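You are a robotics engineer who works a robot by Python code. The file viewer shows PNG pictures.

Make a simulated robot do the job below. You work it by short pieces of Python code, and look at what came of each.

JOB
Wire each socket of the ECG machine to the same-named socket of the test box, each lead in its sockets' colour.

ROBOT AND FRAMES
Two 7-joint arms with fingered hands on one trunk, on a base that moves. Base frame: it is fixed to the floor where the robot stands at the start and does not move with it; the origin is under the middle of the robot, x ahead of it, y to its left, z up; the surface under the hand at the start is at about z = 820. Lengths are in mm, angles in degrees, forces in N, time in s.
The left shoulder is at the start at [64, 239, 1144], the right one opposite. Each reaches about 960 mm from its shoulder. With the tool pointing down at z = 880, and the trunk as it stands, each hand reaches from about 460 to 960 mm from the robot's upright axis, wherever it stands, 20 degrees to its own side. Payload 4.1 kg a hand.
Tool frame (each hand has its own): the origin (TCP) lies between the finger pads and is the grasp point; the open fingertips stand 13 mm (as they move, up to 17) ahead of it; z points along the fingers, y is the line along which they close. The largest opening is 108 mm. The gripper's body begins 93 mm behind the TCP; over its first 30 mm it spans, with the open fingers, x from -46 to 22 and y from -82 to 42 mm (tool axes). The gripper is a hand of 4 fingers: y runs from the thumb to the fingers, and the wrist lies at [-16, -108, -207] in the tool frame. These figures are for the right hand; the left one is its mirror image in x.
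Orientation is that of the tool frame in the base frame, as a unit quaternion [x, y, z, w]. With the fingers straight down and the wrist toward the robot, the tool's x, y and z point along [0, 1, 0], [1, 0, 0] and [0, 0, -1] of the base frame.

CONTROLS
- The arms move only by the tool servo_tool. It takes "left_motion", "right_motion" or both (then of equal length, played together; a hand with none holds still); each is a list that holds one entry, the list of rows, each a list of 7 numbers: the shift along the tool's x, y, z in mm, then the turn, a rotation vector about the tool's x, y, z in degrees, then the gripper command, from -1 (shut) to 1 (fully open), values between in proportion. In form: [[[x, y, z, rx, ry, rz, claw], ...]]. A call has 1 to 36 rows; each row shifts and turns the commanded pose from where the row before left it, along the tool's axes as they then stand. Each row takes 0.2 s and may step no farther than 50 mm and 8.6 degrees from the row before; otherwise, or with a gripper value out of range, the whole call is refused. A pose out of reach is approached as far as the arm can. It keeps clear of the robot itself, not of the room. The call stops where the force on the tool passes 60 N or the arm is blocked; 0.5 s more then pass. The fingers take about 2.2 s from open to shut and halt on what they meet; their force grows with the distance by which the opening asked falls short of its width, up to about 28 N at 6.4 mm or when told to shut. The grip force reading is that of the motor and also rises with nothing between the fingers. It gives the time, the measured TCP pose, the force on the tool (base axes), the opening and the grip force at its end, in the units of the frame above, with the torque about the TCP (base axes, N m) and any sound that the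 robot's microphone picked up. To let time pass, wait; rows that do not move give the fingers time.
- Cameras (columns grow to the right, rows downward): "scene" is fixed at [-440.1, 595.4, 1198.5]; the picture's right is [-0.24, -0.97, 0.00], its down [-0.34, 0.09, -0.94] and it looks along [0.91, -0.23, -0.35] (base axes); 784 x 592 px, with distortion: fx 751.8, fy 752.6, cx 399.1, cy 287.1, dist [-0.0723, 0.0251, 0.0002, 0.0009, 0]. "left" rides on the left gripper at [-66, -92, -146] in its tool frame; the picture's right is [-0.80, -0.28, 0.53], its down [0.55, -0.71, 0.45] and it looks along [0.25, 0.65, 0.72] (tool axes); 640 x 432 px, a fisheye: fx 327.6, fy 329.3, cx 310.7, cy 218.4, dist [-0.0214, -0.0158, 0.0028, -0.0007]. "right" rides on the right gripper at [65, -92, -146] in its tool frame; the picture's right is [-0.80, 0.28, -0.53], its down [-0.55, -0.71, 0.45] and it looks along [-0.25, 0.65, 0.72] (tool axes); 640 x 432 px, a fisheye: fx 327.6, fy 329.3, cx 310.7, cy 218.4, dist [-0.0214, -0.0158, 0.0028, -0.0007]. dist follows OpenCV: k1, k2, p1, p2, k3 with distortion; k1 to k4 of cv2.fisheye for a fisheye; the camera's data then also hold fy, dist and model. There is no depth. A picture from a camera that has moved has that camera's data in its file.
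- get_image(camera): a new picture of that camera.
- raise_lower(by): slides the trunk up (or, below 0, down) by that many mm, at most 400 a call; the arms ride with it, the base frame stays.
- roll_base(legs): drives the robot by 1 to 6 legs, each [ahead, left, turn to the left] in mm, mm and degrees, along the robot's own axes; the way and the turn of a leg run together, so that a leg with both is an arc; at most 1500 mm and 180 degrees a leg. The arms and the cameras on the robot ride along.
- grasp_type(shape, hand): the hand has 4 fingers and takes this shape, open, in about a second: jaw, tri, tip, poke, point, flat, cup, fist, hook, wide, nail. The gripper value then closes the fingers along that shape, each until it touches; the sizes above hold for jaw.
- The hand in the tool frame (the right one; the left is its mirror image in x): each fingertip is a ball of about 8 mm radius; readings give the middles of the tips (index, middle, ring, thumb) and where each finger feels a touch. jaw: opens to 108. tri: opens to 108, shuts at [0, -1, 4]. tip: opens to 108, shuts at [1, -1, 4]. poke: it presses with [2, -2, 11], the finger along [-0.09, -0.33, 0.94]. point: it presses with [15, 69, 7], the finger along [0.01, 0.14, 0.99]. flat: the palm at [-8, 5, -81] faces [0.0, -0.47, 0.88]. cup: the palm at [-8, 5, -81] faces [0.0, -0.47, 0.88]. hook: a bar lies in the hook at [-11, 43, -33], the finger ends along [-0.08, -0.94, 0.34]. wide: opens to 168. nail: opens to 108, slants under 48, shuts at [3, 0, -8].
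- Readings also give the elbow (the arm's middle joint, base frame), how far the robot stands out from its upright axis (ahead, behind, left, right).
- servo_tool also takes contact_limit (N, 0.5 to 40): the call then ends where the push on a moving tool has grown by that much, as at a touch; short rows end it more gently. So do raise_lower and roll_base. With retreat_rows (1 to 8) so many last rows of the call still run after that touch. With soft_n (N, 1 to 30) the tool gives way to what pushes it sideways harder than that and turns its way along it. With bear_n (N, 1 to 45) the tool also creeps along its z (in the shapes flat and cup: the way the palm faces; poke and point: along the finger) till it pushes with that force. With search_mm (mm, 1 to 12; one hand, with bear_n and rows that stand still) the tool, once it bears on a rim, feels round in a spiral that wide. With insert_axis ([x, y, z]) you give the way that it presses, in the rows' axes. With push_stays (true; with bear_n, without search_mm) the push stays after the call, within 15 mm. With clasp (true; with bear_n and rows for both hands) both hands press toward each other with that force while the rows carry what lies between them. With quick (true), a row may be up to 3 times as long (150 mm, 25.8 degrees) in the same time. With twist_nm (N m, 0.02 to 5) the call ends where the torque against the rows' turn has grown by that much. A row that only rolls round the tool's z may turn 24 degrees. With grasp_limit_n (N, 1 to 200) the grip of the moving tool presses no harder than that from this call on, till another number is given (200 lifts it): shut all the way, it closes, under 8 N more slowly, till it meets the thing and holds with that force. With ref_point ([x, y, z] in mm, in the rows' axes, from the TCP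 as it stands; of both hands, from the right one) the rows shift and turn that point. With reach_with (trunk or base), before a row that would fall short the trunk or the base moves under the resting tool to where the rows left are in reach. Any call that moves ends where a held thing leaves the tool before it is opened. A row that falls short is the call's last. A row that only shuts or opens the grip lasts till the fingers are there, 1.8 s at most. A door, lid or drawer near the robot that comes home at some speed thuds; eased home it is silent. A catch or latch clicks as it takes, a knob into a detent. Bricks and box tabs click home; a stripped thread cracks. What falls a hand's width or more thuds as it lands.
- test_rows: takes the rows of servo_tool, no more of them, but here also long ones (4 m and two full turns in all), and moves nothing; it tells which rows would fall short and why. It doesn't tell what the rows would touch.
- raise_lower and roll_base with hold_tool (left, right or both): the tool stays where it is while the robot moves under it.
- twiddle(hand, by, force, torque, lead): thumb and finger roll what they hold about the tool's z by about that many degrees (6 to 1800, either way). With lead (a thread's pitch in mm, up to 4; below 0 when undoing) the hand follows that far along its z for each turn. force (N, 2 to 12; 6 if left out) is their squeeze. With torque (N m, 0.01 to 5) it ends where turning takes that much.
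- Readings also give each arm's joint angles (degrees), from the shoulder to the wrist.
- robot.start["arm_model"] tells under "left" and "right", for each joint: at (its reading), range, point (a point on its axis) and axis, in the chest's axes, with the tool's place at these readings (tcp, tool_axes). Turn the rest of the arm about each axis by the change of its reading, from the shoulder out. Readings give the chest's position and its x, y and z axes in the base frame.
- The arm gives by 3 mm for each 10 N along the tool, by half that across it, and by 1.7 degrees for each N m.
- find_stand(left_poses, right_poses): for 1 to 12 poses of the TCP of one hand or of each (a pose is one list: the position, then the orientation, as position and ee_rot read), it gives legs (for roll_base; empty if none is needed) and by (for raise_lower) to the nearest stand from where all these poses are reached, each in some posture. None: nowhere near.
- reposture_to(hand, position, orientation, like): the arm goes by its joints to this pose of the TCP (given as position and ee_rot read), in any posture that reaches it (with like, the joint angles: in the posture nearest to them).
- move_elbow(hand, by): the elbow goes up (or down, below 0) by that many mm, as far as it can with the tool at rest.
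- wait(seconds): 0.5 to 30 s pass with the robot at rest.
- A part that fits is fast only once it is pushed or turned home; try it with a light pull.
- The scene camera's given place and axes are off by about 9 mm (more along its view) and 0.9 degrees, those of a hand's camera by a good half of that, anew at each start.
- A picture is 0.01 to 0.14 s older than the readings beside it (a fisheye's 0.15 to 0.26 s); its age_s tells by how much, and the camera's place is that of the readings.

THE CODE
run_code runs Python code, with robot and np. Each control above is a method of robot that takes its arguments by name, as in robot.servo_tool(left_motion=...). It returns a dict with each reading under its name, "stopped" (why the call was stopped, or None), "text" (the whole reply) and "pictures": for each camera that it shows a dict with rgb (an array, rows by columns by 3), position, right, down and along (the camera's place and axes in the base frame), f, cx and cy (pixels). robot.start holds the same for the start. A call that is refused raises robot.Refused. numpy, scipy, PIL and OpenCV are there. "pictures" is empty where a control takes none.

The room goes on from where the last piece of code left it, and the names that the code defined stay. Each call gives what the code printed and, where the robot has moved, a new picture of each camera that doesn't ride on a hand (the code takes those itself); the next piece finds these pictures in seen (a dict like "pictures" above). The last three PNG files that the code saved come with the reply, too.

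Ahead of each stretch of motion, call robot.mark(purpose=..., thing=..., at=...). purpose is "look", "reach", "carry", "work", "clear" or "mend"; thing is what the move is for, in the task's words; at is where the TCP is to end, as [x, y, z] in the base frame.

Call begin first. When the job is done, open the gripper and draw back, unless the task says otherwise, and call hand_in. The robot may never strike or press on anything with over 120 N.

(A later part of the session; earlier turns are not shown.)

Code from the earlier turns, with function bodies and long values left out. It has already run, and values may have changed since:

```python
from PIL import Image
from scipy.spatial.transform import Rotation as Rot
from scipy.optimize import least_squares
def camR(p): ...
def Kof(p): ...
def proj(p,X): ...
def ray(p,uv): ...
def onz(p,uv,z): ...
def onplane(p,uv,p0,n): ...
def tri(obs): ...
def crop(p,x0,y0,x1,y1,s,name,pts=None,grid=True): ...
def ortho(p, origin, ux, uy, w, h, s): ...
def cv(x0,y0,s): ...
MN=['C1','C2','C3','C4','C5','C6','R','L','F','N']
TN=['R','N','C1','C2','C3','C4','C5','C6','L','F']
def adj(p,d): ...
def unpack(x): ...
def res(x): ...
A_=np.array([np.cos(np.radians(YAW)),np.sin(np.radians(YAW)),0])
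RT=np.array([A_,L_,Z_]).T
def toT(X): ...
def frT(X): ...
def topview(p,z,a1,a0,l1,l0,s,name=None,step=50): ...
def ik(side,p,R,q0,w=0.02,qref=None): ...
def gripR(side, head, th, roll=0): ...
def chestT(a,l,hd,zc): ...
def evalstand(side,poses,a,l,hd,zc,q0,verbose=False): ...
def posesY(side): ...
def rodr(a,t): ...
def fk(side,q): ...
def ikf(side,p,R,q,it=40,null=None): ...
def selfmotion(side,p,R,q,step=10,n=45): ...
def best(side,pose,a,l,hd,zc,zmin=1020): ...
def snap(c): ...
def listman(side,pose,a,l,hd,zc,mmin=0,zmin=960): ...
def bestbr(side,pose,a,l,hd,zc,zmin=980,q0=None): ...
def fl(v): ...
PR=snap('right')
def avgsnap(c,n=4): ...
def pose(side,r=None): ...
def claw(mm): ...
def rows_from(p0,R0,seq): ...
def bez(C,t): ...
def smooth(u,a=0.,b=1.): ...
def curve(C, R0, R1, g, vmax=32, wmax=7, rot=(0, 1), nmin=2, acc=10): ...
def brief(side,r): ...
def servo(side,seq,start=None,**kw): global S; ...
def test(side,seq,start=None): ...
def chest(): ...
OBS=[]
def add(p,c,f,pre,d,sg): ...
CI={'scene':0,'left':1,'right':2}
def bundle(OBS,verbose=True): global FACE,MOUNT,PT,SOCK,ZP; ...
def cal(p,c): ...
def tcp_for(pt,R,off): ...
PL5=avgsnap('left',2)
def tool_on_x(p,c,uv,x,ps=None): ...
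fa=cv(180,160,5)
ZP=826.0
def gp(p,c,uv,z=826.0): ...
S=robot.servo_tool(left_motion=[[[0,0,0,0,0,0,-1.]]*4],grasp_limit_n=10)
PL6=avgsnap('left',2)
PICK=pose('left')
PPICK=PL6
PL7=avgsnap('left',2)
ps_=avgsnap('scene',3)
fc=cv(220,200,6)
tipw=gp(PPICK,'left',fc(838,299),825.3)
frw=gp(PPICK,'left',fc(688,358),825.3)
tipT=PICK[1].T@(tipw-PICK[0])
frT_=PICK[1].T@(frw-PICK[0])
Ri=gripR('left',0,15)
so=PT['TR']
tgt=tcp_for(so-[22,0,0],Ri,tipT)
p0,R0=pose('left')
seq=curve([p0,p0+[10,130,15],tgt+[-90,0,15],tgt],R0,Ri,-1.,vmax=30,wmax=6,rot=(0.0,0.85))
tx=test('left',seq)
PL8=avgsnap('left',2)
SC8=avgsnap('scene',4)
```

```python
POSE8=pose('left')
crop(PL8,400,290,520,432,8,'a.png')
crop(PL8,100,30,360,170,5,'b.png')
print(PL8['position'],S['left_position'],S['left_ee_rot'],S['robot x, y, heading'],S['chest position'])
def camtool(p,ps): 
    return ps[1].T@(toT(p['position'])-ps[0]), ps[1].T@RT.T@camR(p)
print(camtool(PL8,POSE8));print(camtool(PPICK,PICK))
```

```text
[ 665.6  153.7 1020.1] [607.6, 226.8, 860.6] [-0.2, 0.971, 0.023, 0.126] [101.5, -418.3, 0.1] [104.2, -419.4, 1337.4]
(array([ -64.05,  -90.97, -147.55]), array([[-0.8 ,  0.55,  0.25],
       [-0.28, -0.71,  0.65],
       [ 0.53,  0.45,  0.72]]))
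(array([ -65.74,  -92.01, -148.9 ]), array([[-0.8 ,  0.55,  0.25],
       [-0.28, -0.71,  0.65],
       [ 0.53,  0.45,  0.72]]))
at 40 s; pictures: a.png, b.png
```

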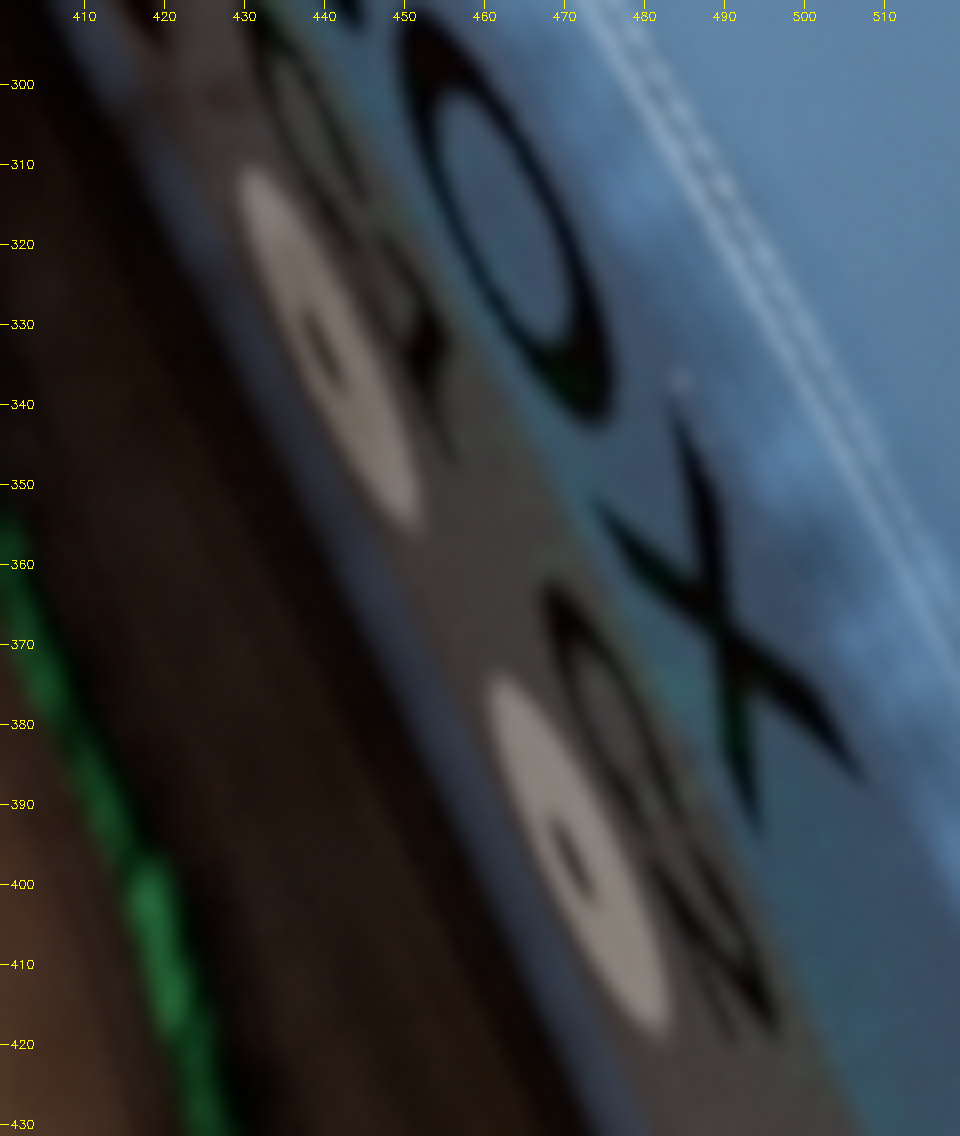

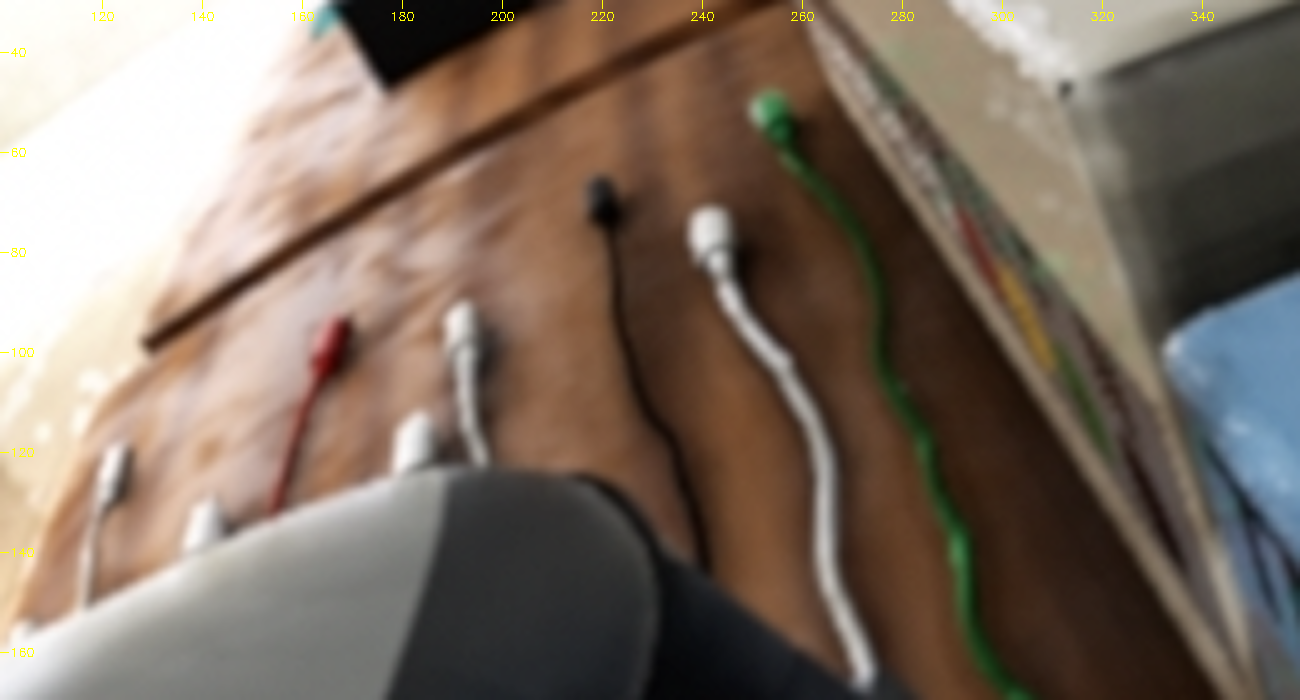

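```python
add(PL8,'left',cv(270,170,7),'T',dict(R=(786,388),N=(984,740)),.5)
add(PL8,'left',cv(400,290,8),'T',dict(C1=(326,350),C2=(575,860)),.4)
add(PL8,'left',cv(100,30,5),'M',dict(R=(977,250),L=(1026,318),F=(1088,405),N=(1150,510)),1.0)
add(PL5,'left',fa,'t',dict(k=(617,89),w2=(989,72)),.8);add(PL5,'left',fa,'b',dict(w2=(829,147)),.6)
OBS=[o for o in OBS]
bundle(OBS)
for o in OBS:
    if o[0] is PL8 or o[0] is PL5:print(o[2],proj(cal(o[0],o[1]),frT(PT[o[2]]))[0]-o[3])
print(gp(PPICK,'left',fc(688,358),825.3)-PICK[0])
```

```text
0 scene 40 rms 0.21 own [ 0.  0. -0.  0.  0. -0.]
1 right 17 rms 0.22 own [-0.02  0.02  0.06 -0.01  0.03 -0.  ]
2 left 34 rms 0.29 own [ 0.    0.1  -0.06 -0.03 -0.    0.07]
3 left 13 rms 0.63 own [ 0.38  0.27  0.02 -0.07  0.06 -0.03]
4 left 30 rms 0.47 own [ 0.05 -0.11  0.01  0.08  0.03 -0.01]
5 right 23 rms 0.29 own [ 0.03  0.01 -0.09 -0.   -0.03 -0.  ]
6 left 8 rms 0.29 own [-0.26 -0.08 -0.03  0.01 -0.05 -0.01]
7 left 8 rms 0.44 own [ 0.1   0.06  0.06 -0.01  0.01  0.  ]
8 left 3 rms 0.57 own [-0.25 -0.19 -0.01  0.03 -0.05 -0.01]
cost 65.4244148400935 {'scene': array([ 8.47, -3.02, 13.84,  0.33,  0.57, -0.1 ]), 'left': array([ 0.7 ,  4.4 , -2.72,  0.18,  0.22, -0.04]), 'right': array([ 1.08,  3.09, -5.21, -0.22,  0.06, -0.14])} {'M': array([699.09, 219.27, 869.94,   0.12,  34.04]), 'T': array([ 695.56, -182.84,  869.59,   -0.07,   34.05])} 827.3455318118823
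sd [2.5  2.27 1.83 0.11 0.13 0.08 0.79 1.14 1.14 0.1  0.09 0.08 1.35 1.68 1.36 0.17 0.13 0.1  0.63 0.47 1.61 0.12 0.05 0.48 0.59 1.6  0.09 0.05 1.54]
TR [0.36 0.79]
TN [-0.23 -0.07]
TC1 [0.38 0.23]
TC2 [ 0.16 -0.15]
MR [0.69 0.34]
ML [0.42 0.38]
MF [-0.52 -0.32]
MN [ 0.99 -0.61]
tk [-1.78 -0.92]
tw2 [-0.97 -0.47]
bw2 [-0.6  -0.77]
[  0.33 -18.06   6.7 ]
at 40 s; pictures: none, as the robot has not moved
```

```python
def setR(z,y):
    z=np.array(z,float);z/=np.linalg.norm(z);y=np.array(y,float);y-=z*(y@z);y/=np.linalg.norm(y);return np.array([np.cross(y,z),y,z]).T
CAMT={'left':camtool(PL8,POSE8)}
CAMT['left']=(np.array([-65.3,-91.6,-148.]),CAMT['left'][1])
CAMT['right']=camtool(PR,(toT([712.4,-400.0,1345.1]),RT.T@Rot.from_quat([0.707,0.707,-0.002,0]).as_matrix()))
def virt(side,p,R):
    q=dict(PL8);q['position']=frT(p+R@CAMT[side][0]);M=RT@R@CAMT[side][1];q['right'],q['down'],q['along']=M.T;return q
c,Rc=chest()
for hd,roll in [(90,20),(70,20),(55,25),(45,30)]:
    Ro=Rot.from_euler('z',hd-90,degrees=True).as_matrix()@setR([0,np.sin(np.radians(roll)),-np.cos(np.radians(roll))],[0,1,0])
    po=np.array([600,-700,985.])-Ro@CAMT['right'][0]
    v=virt('right',po,Ro)
    print(hd,roll,po,proj(v,frT([PT['TR'],PT['TC3'],PT['TF']])).round().tolist(),'wrist',po+Ro@np.array([-16,-108,-207]))
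    o=[x for x in selfmotion('right',Rc.T@(po-c),Rc.T@Ro,S['right_joint angles'],step=14,n=40) if x[0]>15]
    for m,q,e in sorted(o,key=lambda x:-x[0])[:4]:print('   ',round(m),np.round(q),np.round(Rc@e+c))
```

```text
90 20 [ 665.39 -564.69  879.06] [[342.0, 115.0], [342.0, 133.0], [342.0, 171.0]] wrist [ 681.39 -736.98 1036.64]
70 20 [ 707.72 -595.22  879.06] [[249.0, 50.0], [251.0, 67.0], [255.0, 105.0]] wrist [ 663.83 -762.58 1036.64]
55 25 [ 736.17 -619.53  891.26] [[159.0, 33.0], [162.0, 50.0], [169.0, 88.0]] wrist [ 642.96 -780.54 1033.22]
45 30 [ 753.47 -639.01  904.16] [[95.0, 33.0], [98.0, 50.0], [105.0, 88.0]] wrist [ 625.46 -789.64 1029.43]
at 40 s; pictures: none, as the robot has not moved
```

```python
import inspect
ZPRI=825.4
def bundle(OBS,verbose=True):
    global MOUNT,SOCK,PT,ZP,FACE
    pn=sorted(set(o[2] for o in OBS if o[2][0] not in 'MT'))
    pics=[];
    for o in OBS:
        if not any(o[0] is q for q,_ in pics):pics.append((o[0],o[1]))
    grp=[[o for o in OBS if o[0] is q] for q,_ in pics]
    n0=29+2*len(pn)
    def up(x):
        pt={}
        for k,(pre,NN) in enumerate([('M',MN),('T',TN)]):
            a,l,z,yaw,pit=x[18+5*k:23+5*k];u=np.array([np.sin(np.radians(yaw)),-np.cos(np.radians(yaw)),0])
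            for i,n in enumerate(NN):pt[pre+n]=np.array([a,l,z])+u*pit*(i-4.5)
        for i,n in enumerate(pn):pt[n]=np.array([x[29+2*i],x[30+2*i],x[28]])
        return pt
    def rs(x,raw=False):
        pt=up(x);r=[]
        for j,((q,c),g) in enumerate(zip(pics,grp)):
            cam=adj(q,x[6*CI[c]:6*CI[c]+6]+(x[n0+6*j:n0+6*j+6] if c!='scene' else 0))
            e=proj(cam,frT([pt[o[2]] for o in g]))-np.array([o[3] for o in g])
            if raw:print(j,c,len(g),'rms',np.sqrt((e**2).mean()).round(2),'own',x[n0+6*j:n0+6*j+6])
            r.append((e/np.array([o[4] for o in g])[:,None]).ravel())
        r+=[x[0:6]/np.array([5,5,9,.5,.5,.5]),x[6:12]/np.array([3,3,4,.3,.3,.3]),x[12:18]/np.array([3,3,4,.3,.3,.3]),[(x[28]-ZPRI)/.5,(x[22]-34)/.05,(x[27]-34)/.05,(x[20]-x[25])/.5]]
        r.append(x[n0:]/np.tile([.4,.4,.4,.06,.06,.06],len(pics)))
        return np.concatenate(r)
    ini=[toT(onz(o[0],o[3],824)[0])[:2] for o in [next(o for o in OBS[::-1] if o[2]==n) for n in pn]]
    x0=np.r_[np.zeros(18),700,220,867,0,34.,696,-183,867,0,34.,825,np.concatenate(ini),np.zeros(6*len(pics))]
    s=least_squares(rs,x0,loss='soft_l1',f_scale=2.)
    x=s.x;MOUNT={c:x[6*i:6*i+6] for c,i in CI.items()};PT=up(x);ZP=x[28];FACE={'M':x[18:23],'T':x[23:28]}
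    if verbose:
        sd=np.sqrt(np.diag(np.linalg.inv(s.jac.T@s.jac)))
        if verbose>1:rs(x,True)
        print('cost',s.cost,MOUNT,FACE,ZP);print('sd',sd[6:29])
bundle(OBS)
def bright(p,g=0.6):
    q=dict(p);q['rgb']=(255*(p['rgb']/255.)**g).astype(np.uint8);return q
def campose(p,side):
    # TCP pose implied by the picture's camera data
    R=RT.T@camR(p)@CAMT[side][1].T
    return toT(p['position'])-R@CAMT[side][0],R
def plug_outline(cam,tip,d):
    v=tip-toT(cam['position']);n=np.cross(d,v);n/=np.linalg.norm(n)
    return proj(cam,frT([tip,tip-d*14+n*6,tip-d*14-n*6,tip-d*14+n*2,tip-d*14-n*2,tip-d*3+n*2,tip-d*3-n*2,tip-d*24+n*6,tip-d*24-n*6]))
def plug_from_tip(p,side,uv,c,pitch=0):
    # tip on the picture's ray at the height given by the pinch point c and the pitch
    cam=cal(p,side);z=c[2]
    for _ in range(3):
        tip=toT(onz(cam,uv,z)[0]);z=c[2]+np.linalg.norm((tip-c)[:2])*np.tan(np.radians(pitch))
    d=(tip-c)/np.linalg.norm(tip-c);return tip,d
print(campose(PL8,'left')[0],POSE8[0],campose(PPICK,'left')[0],PICK[0])
p0,R0=campose(PL8,'left');cc=p0+R0@np.array([-4.35,0.25,-5.0])
f=cv(270,170,7)
ims=[]
for pit in (-8,0,8):
    tip,d=plug_from_tip(PL8,'left',f(668,608),cc,pit);print(pit,tip,d,np.degrees(np.arctan2(d[1],d[0])),np.linalg.norm(tip-cc),PT['TR']-tip)
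    ims.append(crop(bright(PL8),295,240,375,285,14,None,pts=plug_outline(cal(PL8,'left'),tip,d)))
Image.fromarray(np.vstack(ims[:2])).save('a.png')
p1,R1=campose(PPICK,'left');c1=p1+R1@np.array([-1.25,0.5,-6.6]);tip1,d1=plug_from_tip(PPICK,'left',fc(838,299),c1);print(c1,tip1,d1,np.linalg.norm(tip1-c1))
crop(PPICK,295,235,375,280,14,'b.png',pts=plug_outline(cal(PPICK,'left'),tip1,d1));
```

```text
cost 65.23927670264828 {'scene': array([ 7.99, -1.48, 14.81,  0.33,  0.6 , -0.1 ]), 'left': array([ 1.17,  5.36, -1.34,  0.2 ,  0.23, -0.05]), 'right': array([ 0.33,  3.75, -4.07, -0.21,  0.06, -0.15])} {'M': array([699.13, 219.32, 868.27,   0.11,  34.01]), 'T': array([ 695.64, -182.82,  867.92,   -0.06,   34.05])} 825.6449474732498
sd [0.72 0.76 0.7  0.1  0.09 0.08 1.32 1.67 1.09 0.17 0.13 0.1  0.67 0.51 0.72 0.12 0.04 0.52 0.57 0.69 0.1  0.04 0.5 ]
[646.52 -34.22 859.84] [647.61 -34.86 860.6 ] [ 508.16 -331.16  819.54] [ 508.5 -330.5  818.6]
-8 [680.01 -38.7  861.44] [ 0.98 -0.15 -0.14] -8.835237535192743 31.219460070670955 [15.79  9.13  6.48]
0 [679.74 -41.24 865.78] [ 0.97 -0.23  0.  ] -13.531009992742884 31.147807815391293 [16.06 11.67  2.14]
8 [679.47 -43.83 870.22] [ 0.94 -0.31  0.14] -18.225778046762198 31.907448258935954 [16.33 14.26 -2.3 ]
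[ 508.62 -330.69  826.25] [ 506.3  -363.23  826.25] [-0.07 -1.    0.  ] 32.6229102828148
at 40 s; pictures: a.png, b.png
```

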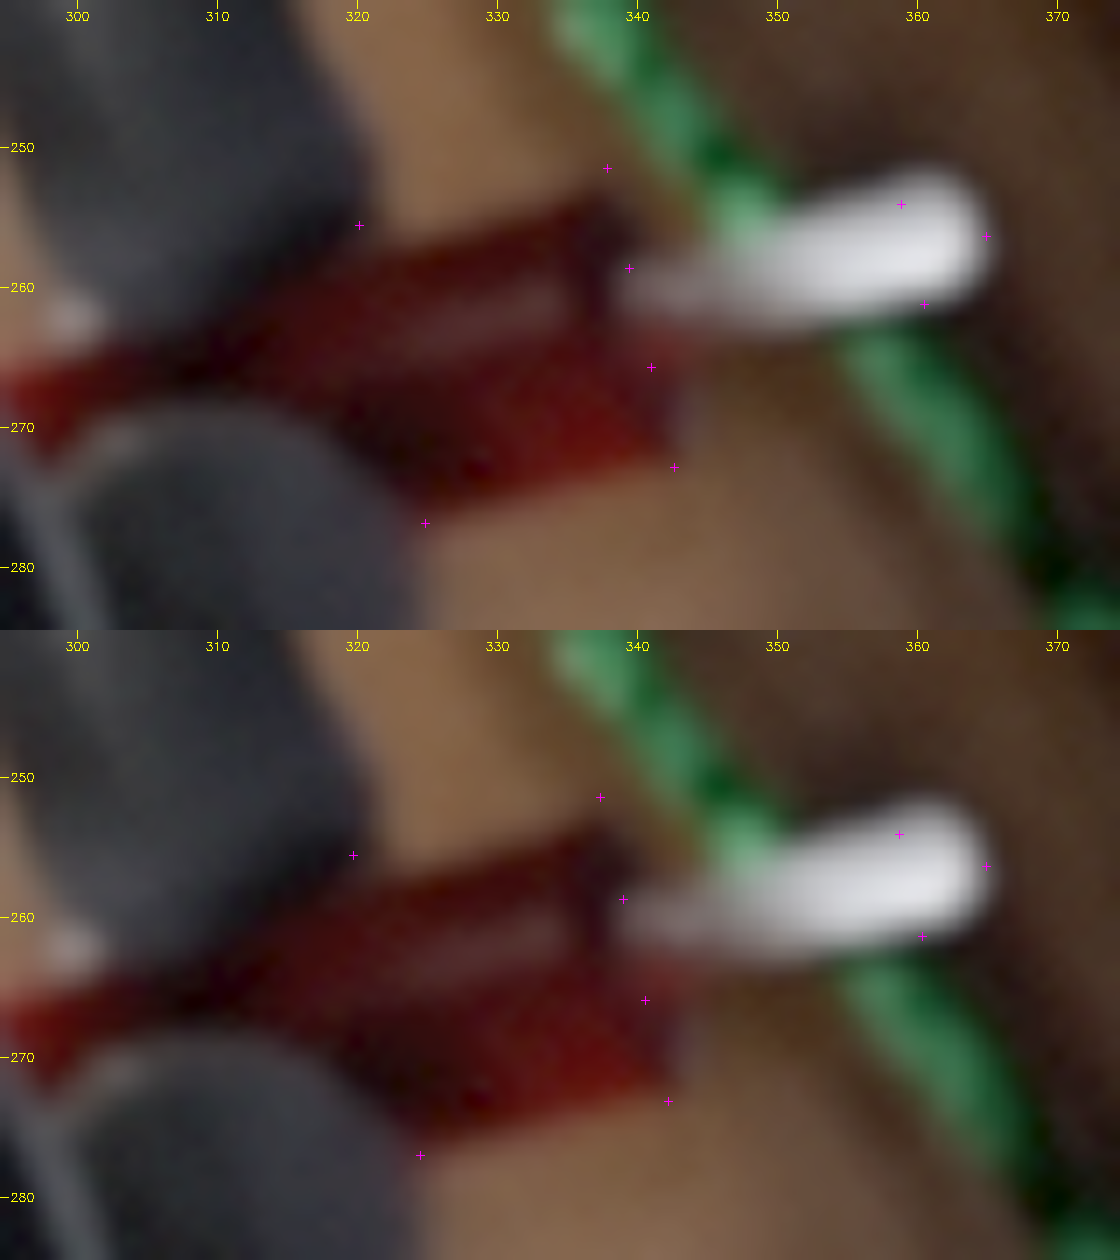

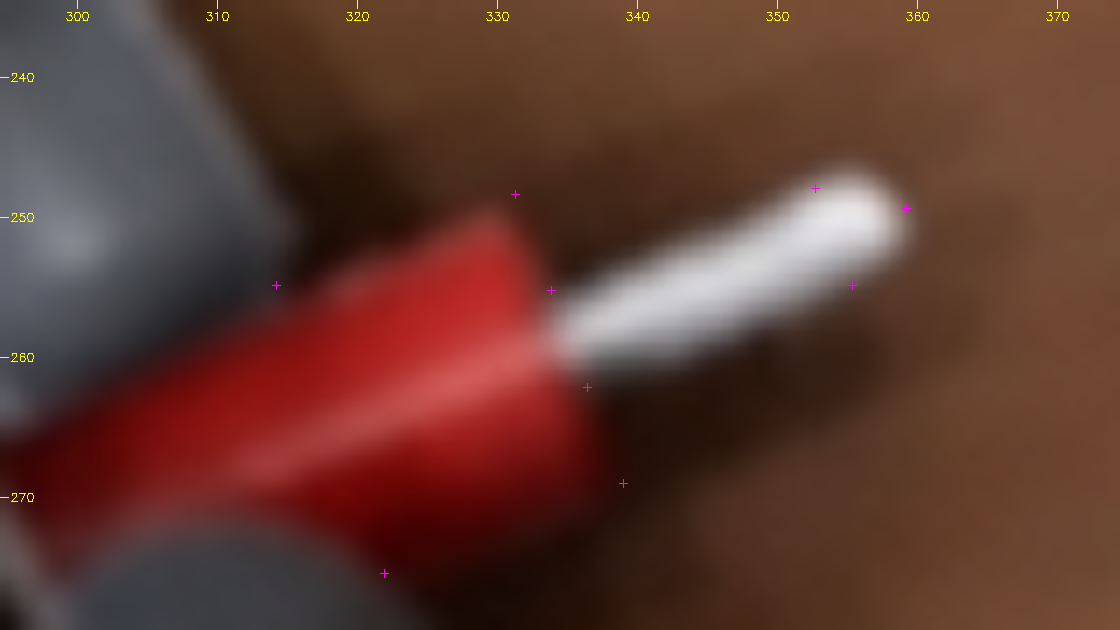

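```python
print(PR['position'],snap('right')['position'],S['right_position'])
ims=[]
for pit in (-8,0,8):
    tip,d=plug_from_tip(PL8,'left',np.array([365.0,257.2]),cc,pit)
    cam=cal(SC8,'scene')
    v=tip-toT(cam['position']);n=np.cross(d,v);n/=np.linalg.norm(n)
    ims.append(crop(bright(SC8,.7),425,228,480,255,20,None,pts=proj(cam,frT([tip,tip-d*43+n*6,tip-d*43-n*6,tip-d*43,tip-d*53,tip-d*63,PT['TR'],tip-d*33-n*6,tip-d*33+n*6]))))
Image.fromarray(np.vstack(ims)).save('a.png')
```

```text
[ 621.9 -334.2 1491. ] [ 620.8 -332.9 1492. ] [712.7, -398.8, 1346.1]
at 40 s; pictures: a.png
```

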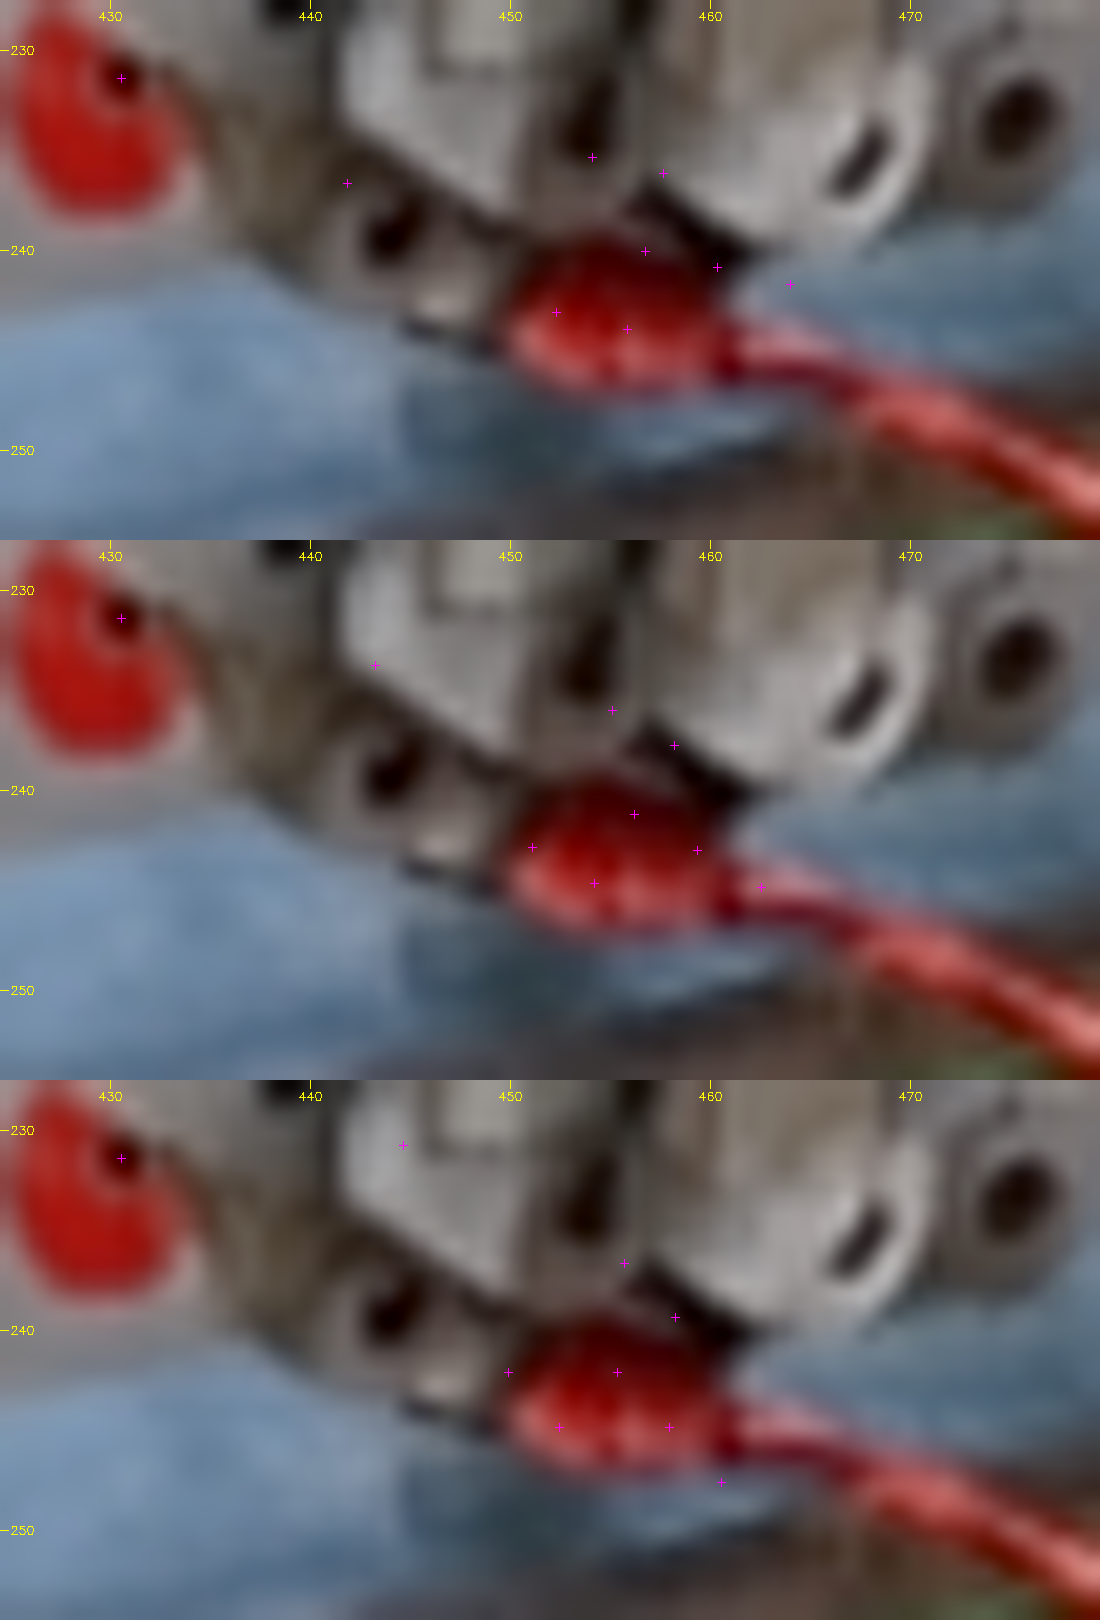

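```python
p0,R0=campose(PL8,'left')
tip,d=plug_from_tip(PL8,'left',np.array([365.0,257.2]),cc-[0,0,1],2)
TIP=R0.T@(tip-p0);DIR=R0.T@d;print(TIP,DIR)
def alignR(R0,dirT,roll_to,side='left',target=np.array([1.,0,0]),frac=1.):
    d=R0@dirT;ax=np.cross(d,target);an=np.arcsin(np.linalg.norm(ax))
    R=Rot.from_rotvec(ax/max(np.linalg.norm(ax),1e-9)*an*frac).as_matrix()@R0
    y=R[:,1];sg=1 if side=='left' else -1
    cur=np.degrees(np.arctan2(y[2],y[1]*sg))
    return Rot.from_rotvec(np.array([1,0,0])*np.radians(roll_to-cur)*sg).as_matrix()@R
Ri=alignR(R0,DIR,24,frac=0.85);print(Ri,Ri@DIR)
tgt=tcp_for(PT['TR']-[8,0,0],Ri,TIP);print(tgt,'cam',tgt+Ri@CAMT['left'][0],'wrist',tgt+Ri@np.array([16,-108,-207]))
seq=curve([p0,tgt],R0,Ri,-1.,vmax=10,wmax=4.5,acc=5)
print(len(seq),test('left',seq,start=(p0,R0)))
```

```text
[-33.51  -7.36   2.62] [-0.95 -0.24  0.21]
[[-0.95 -0.21  0.22]
 [-0.09  0.89  0.44]
 [-0.29  0.4  -0.87]] [ 1.   -0.04 -0.01]
[653.76 -27.27 863.45] cam [ 702.34 -168.03  974.74] wrist [ 615.25 -216.16  996.14]
8 every row is in reach
left fingertips at the last pose, as now bent (base frame): [[608.0, 241.0, 875.0], [603.0, 199.0, 915.0], [589.0, 185.0, 915.0], [619.0, 224.0, 867.0]]
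at 40 s; pictures: scene
```

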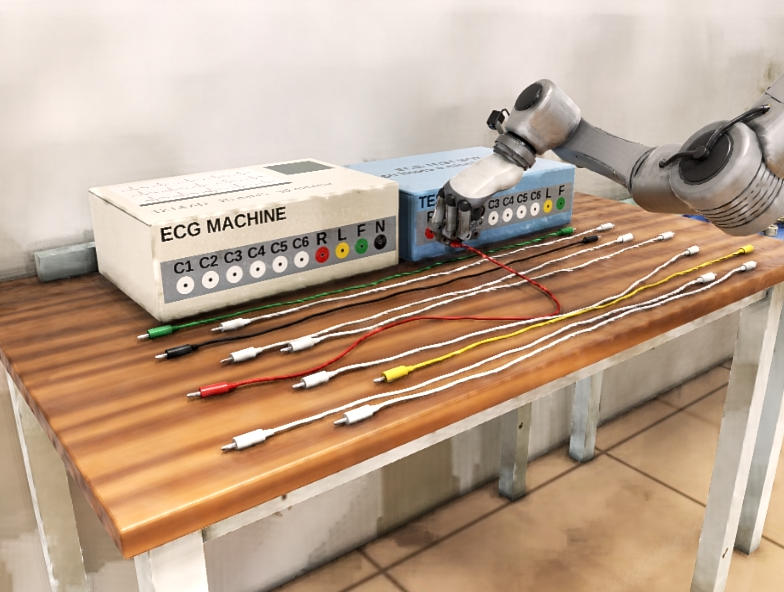

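```python
tgt=tcp_for(PT['TR']-[14,0,0],Ri,TIP)
seq=curve([p0,tgt],R0,Ri,-1.,vmax=10,wmax=4.5,acc=5)
servo('left',seq,start=(p0,R0));print(S['left_fingertips'],S.get('left_touch'))
PL9=avgsnap('left',3);SC9=avgsnap('scene',4)
p0,R0=campose(PL9,'left');tip=p0+R0@TIP;d=R0@DIR;print(tip,PT['TR']-tip,d)
crop(bright(PL9),285,215,395,295,10,'a.png',pts=plug_outline(cal(PL9,'left'),tip,d))
crop(bright(SC9,.7),420,215,480,255,18,'b.png',pts=plug_outline(cal(SC9,'scene'),tip,d)[:3]);
```

```text
t 42.4 stop None T [648.62 -28.53 862.8 ] F [0.71 1.87 0.3 ] gap 5.6 gf 9.2 q [  16.   30.  -10.   66.  -26. -104.  129.] elb [ 284. -127. 1024.] chest z 1337.3
   err [ 0.86 -1.26 -0.65] [ 0.29 -0.16  0.01]
[[-2.7, 10.3, -8.4], [8.9, -2.3, -64.6], [27.0, -3.7, -71.3], [-2.1, -11.2, -9.7]] [[-1.5, 4.3, -5.9], None, None, [1.7, -4.9, -4.7]]
[683.2  -30.68 867.26] [12.6   1.1   0.66] [ 1.   -0.04 -0.01]
at 42 s; pictures: scene, a.png, b.png
```

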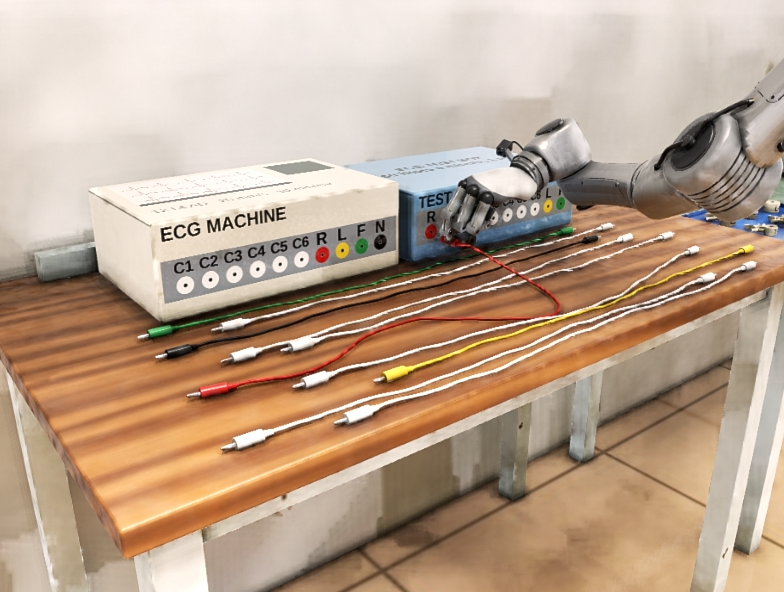

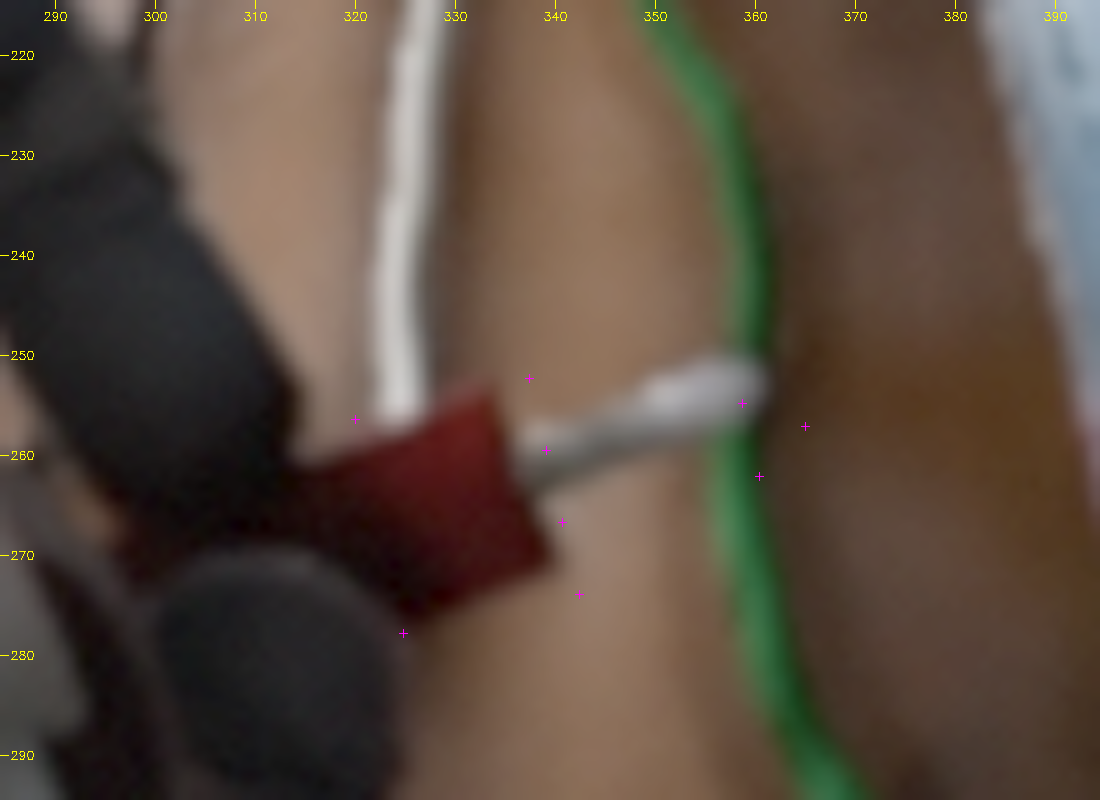

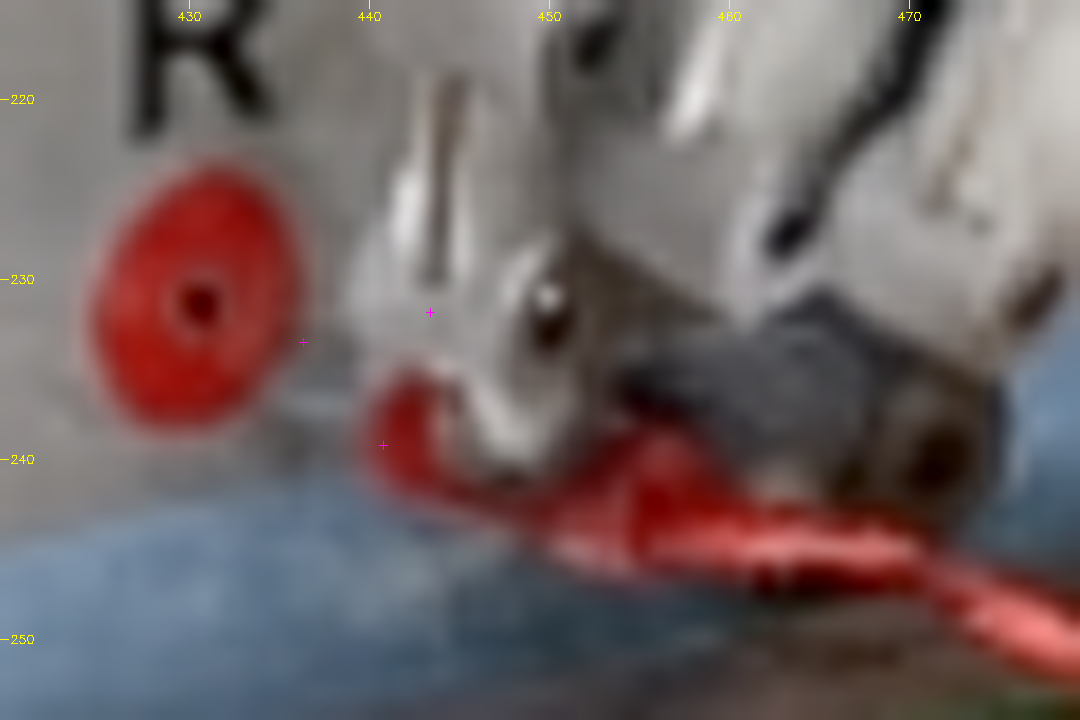

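```python
def fitplug(obs,init):
    # obs: list of (calibrated picture, distance behind the tip, uv, sigma)
    def un(x):
        d=np.array([np.cos(x[3])*np.cos(x[4]),np.sin(x[3])*np.cos(x[4]),np.sin(x[4])]);return x[:3],d
    def rs(x):
        t,d=un(x);return np.concatenate([(proj(c,frT(t-d*s))[0]-uv)/sg for c,s,uv,sg in obs])
    s=least_squares(rs,np.r_[init,0,0]);t,d=un(s.x)
    sd=np.sqrt(np.diag(np.linalg.inv(s.jac.T@s.jac)))
    print('tip',t,'yaw,pitch',np.degrees(s.x[3:]),'sd',sd[:3],np.degrees(sd[3:]),'res',rs(s.x))
    return t,d
f1=cv(285,215,10);f2=cv(420,215,18);cl=cal(PL9,'left');cs=cal(SC9,'scene')
t,d=fitplug([(cl,0,f1(768,382),.7),(cl,14.7,f1(520,472),.5),(cs,0,f2(283,400),.7),(cs,14.7,f2(412,437),.4),(cs,43,f2(650,505),.7)],tip)
print(PT['TR']-t,'in tool',R0.T@(t-p0),R0.T@d,'pinch',R0.T@(t-d*33-p0))
crop(bright(SC9,.7),420,215,480,255,18,'b.png',pts=np.r_[plug_outline(cs,t,d)[:3],proj(cs,frT([t-d*43,t-d*53]))]);
```

```text
tip [680.97 -23.71 865.66] yaw,pitch [7.86 1.89] sd [0.25 0.75 0.53] [2.19 1.54] res [-0.75  0.63 -0.71  1.94 -1.97 -1.62 -3.35 -2.35 -0.51 -0.41]
[14.83 -5.87  2.25] in tool [-31.56  -1.31   6.6 ] [-0.97 -0.07  0.25] pinch [ 0.3   1.04 -1.66]
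at 42 s; pictures: b.png
```

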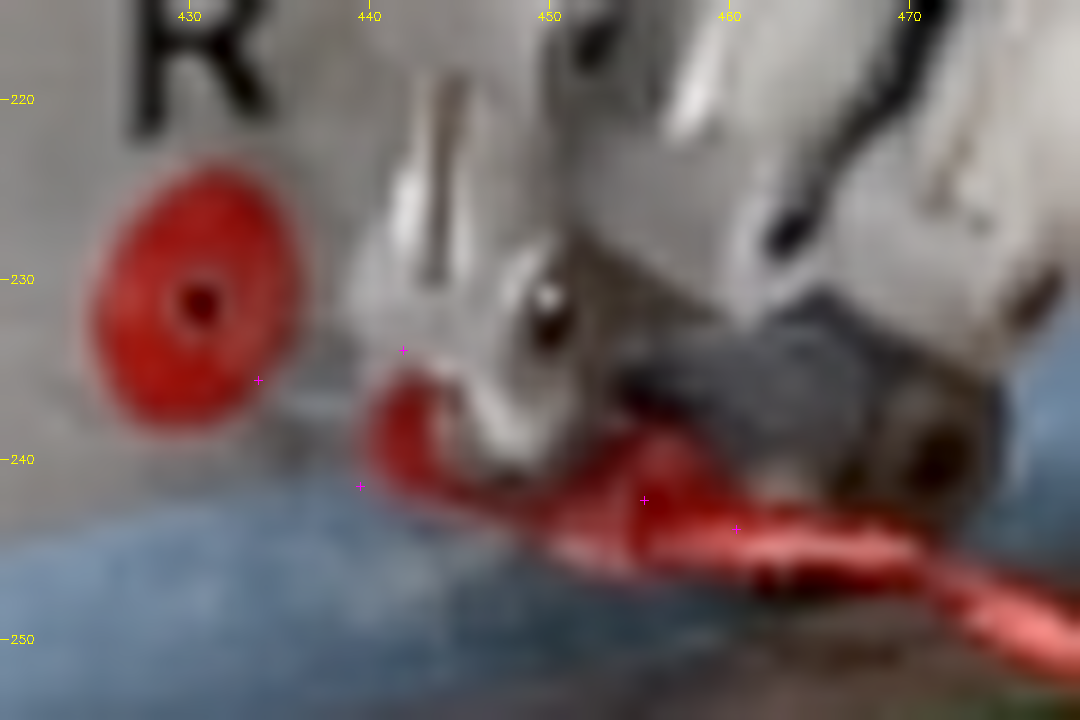

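```python
print(toT(cl['position']))
ll=np.linspace(5,-200,15)
pts_=np.r_[[[695.7,l,930.] for l in ll],[[695.7,l,822.] for l in ll],[PT['T'+n] for n in TN[:5]],[PT['M'+n] for n in MN],[PT['aw1'],PT['ak'],PT['ag']]]
crop(bright(PL9),200,0,640,432,3,'a.png',pts=proj(cl,frT(pts_)))
for s_,uv in [(0,f2(283,400)),(14.7,f2(412,437)),(43,f2(650,505))]:
    print(toT(onplane(cs,uv,frT(t-d*s_),A_)[0]),t-d*s_)
print(proj(cs,frT(PT['TR']))[0],f2(200,302))
```

```text
[ 697.74 -173.34  969.13]
[680.97 -26.57 863.34] [680.97 -23.71 865.66]
[666.42 -28.5  863.18] [666.42 -25.72 865.18]
[638.4  -30.33 863.66] [638.4  -29.58 864.25]
[430.56 231.41] [430.64 231.31]
at 42 s; pictures: a.png
```

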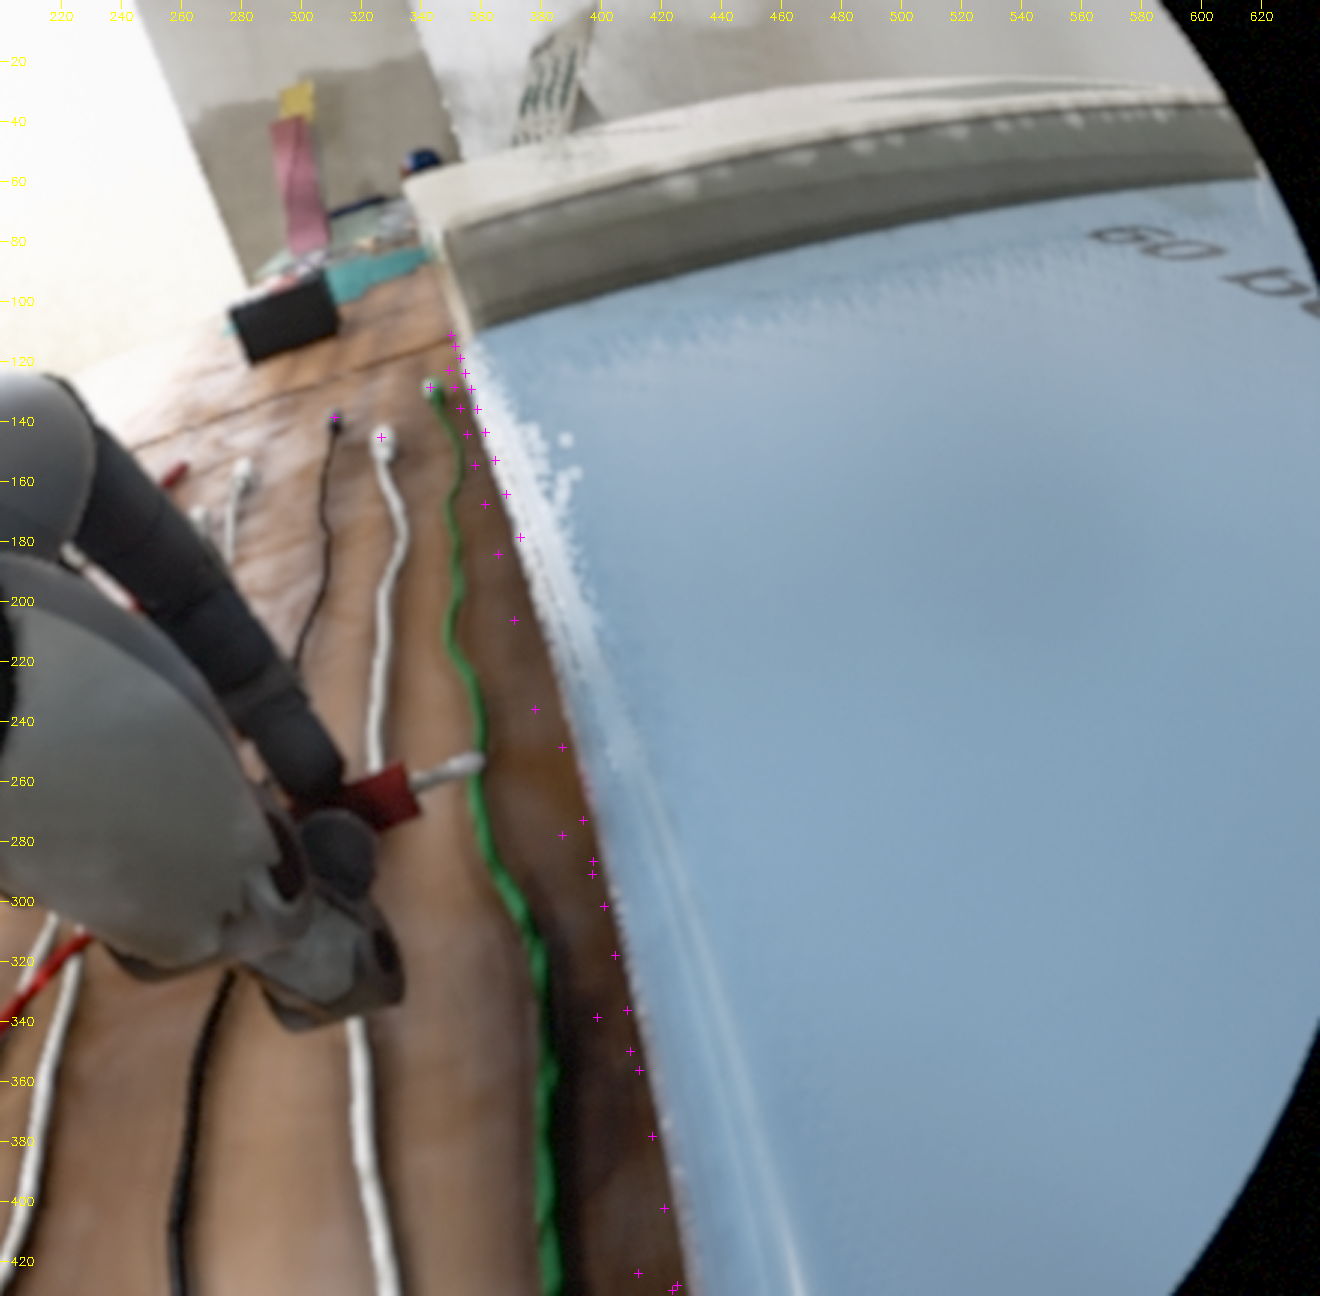

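```python
def aim(side,tipnow,dnow,goal,frac=1.,pose0=None,g=-1.,vmax=6):
    p0,R0=pose0
    ax=np.cross(dnow,[1.,0,0]);Q=Rot.from_rotvec(ax*frac).as_matrix()
    tp=R0.T@(np.array(tipnow)-p0);R1=Q@R0
    return curve([p0,np.array(goal)-R1@tp],R0,R1,g,vmax=vmax,wmax=3,acc=3)
def dirv(yaw,pit):
    a,b=np.radians([yaw,pit]);return np.array([np.cos(a)*np.cos(b),np.sin(a)*np.cos(b),np.sin(b)])
ps0=campose(PL9,'left');ps0=(ps0[0]-[1.9,0,0],ps0[1])
seq=aim('left',[679.1,-24.7,864.2],dirv(7.5,0.5),PT['TR']-[5,0,0],pose0=ps0)
servo('left',seq,start=ps0);print(S['left_fingertips'],S.get('left_touch'))
PL9=avgsnap('left',3);SC9=avgsnap('scene',6)
cs=cal(SC9,'scene');cl=cal(PL9,'left');print(toT(cl['position']))
t=PT['TR']-[5,0,0];d=dirv(0,0)
crop(bright(PL9),285,215,395,295,8,'a.png',pts=plug_outline(cl,t,d))
crop(bright(SC9,.7),418,215,478,255,18,'b.png',pts=np.r_[plug_outline(cs,t,d)[:3],proj(cs,frT([t-d*43,t-d*53]))]);
```

```text
t 43.5 stop None T [659.74 -27.05 867.1 ] F [-1.39  0.06  0.6 ] gap 5.6 gf 9.6 q [ 14.  32. -12.  70. -26. -99. 125.] elb [ 276. -107. 1028.] chest z 1337.3
   err [0.99 2.03 0.3 ] [-0.07 -0.11  0.06]
[[-2.7, 10.3, -8.4], [8.9, -2.3, -64.6], [27.0, -3.7, -71.3], [-2.1, -11.2, -9.7]] [[-1.8, 5.0, -7.1], None, None, [1.2, -5.0, -4.2]]
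[ 690.59 -178.25  972.03]
at 44 s; pictures: scene, a.png, b.png
```

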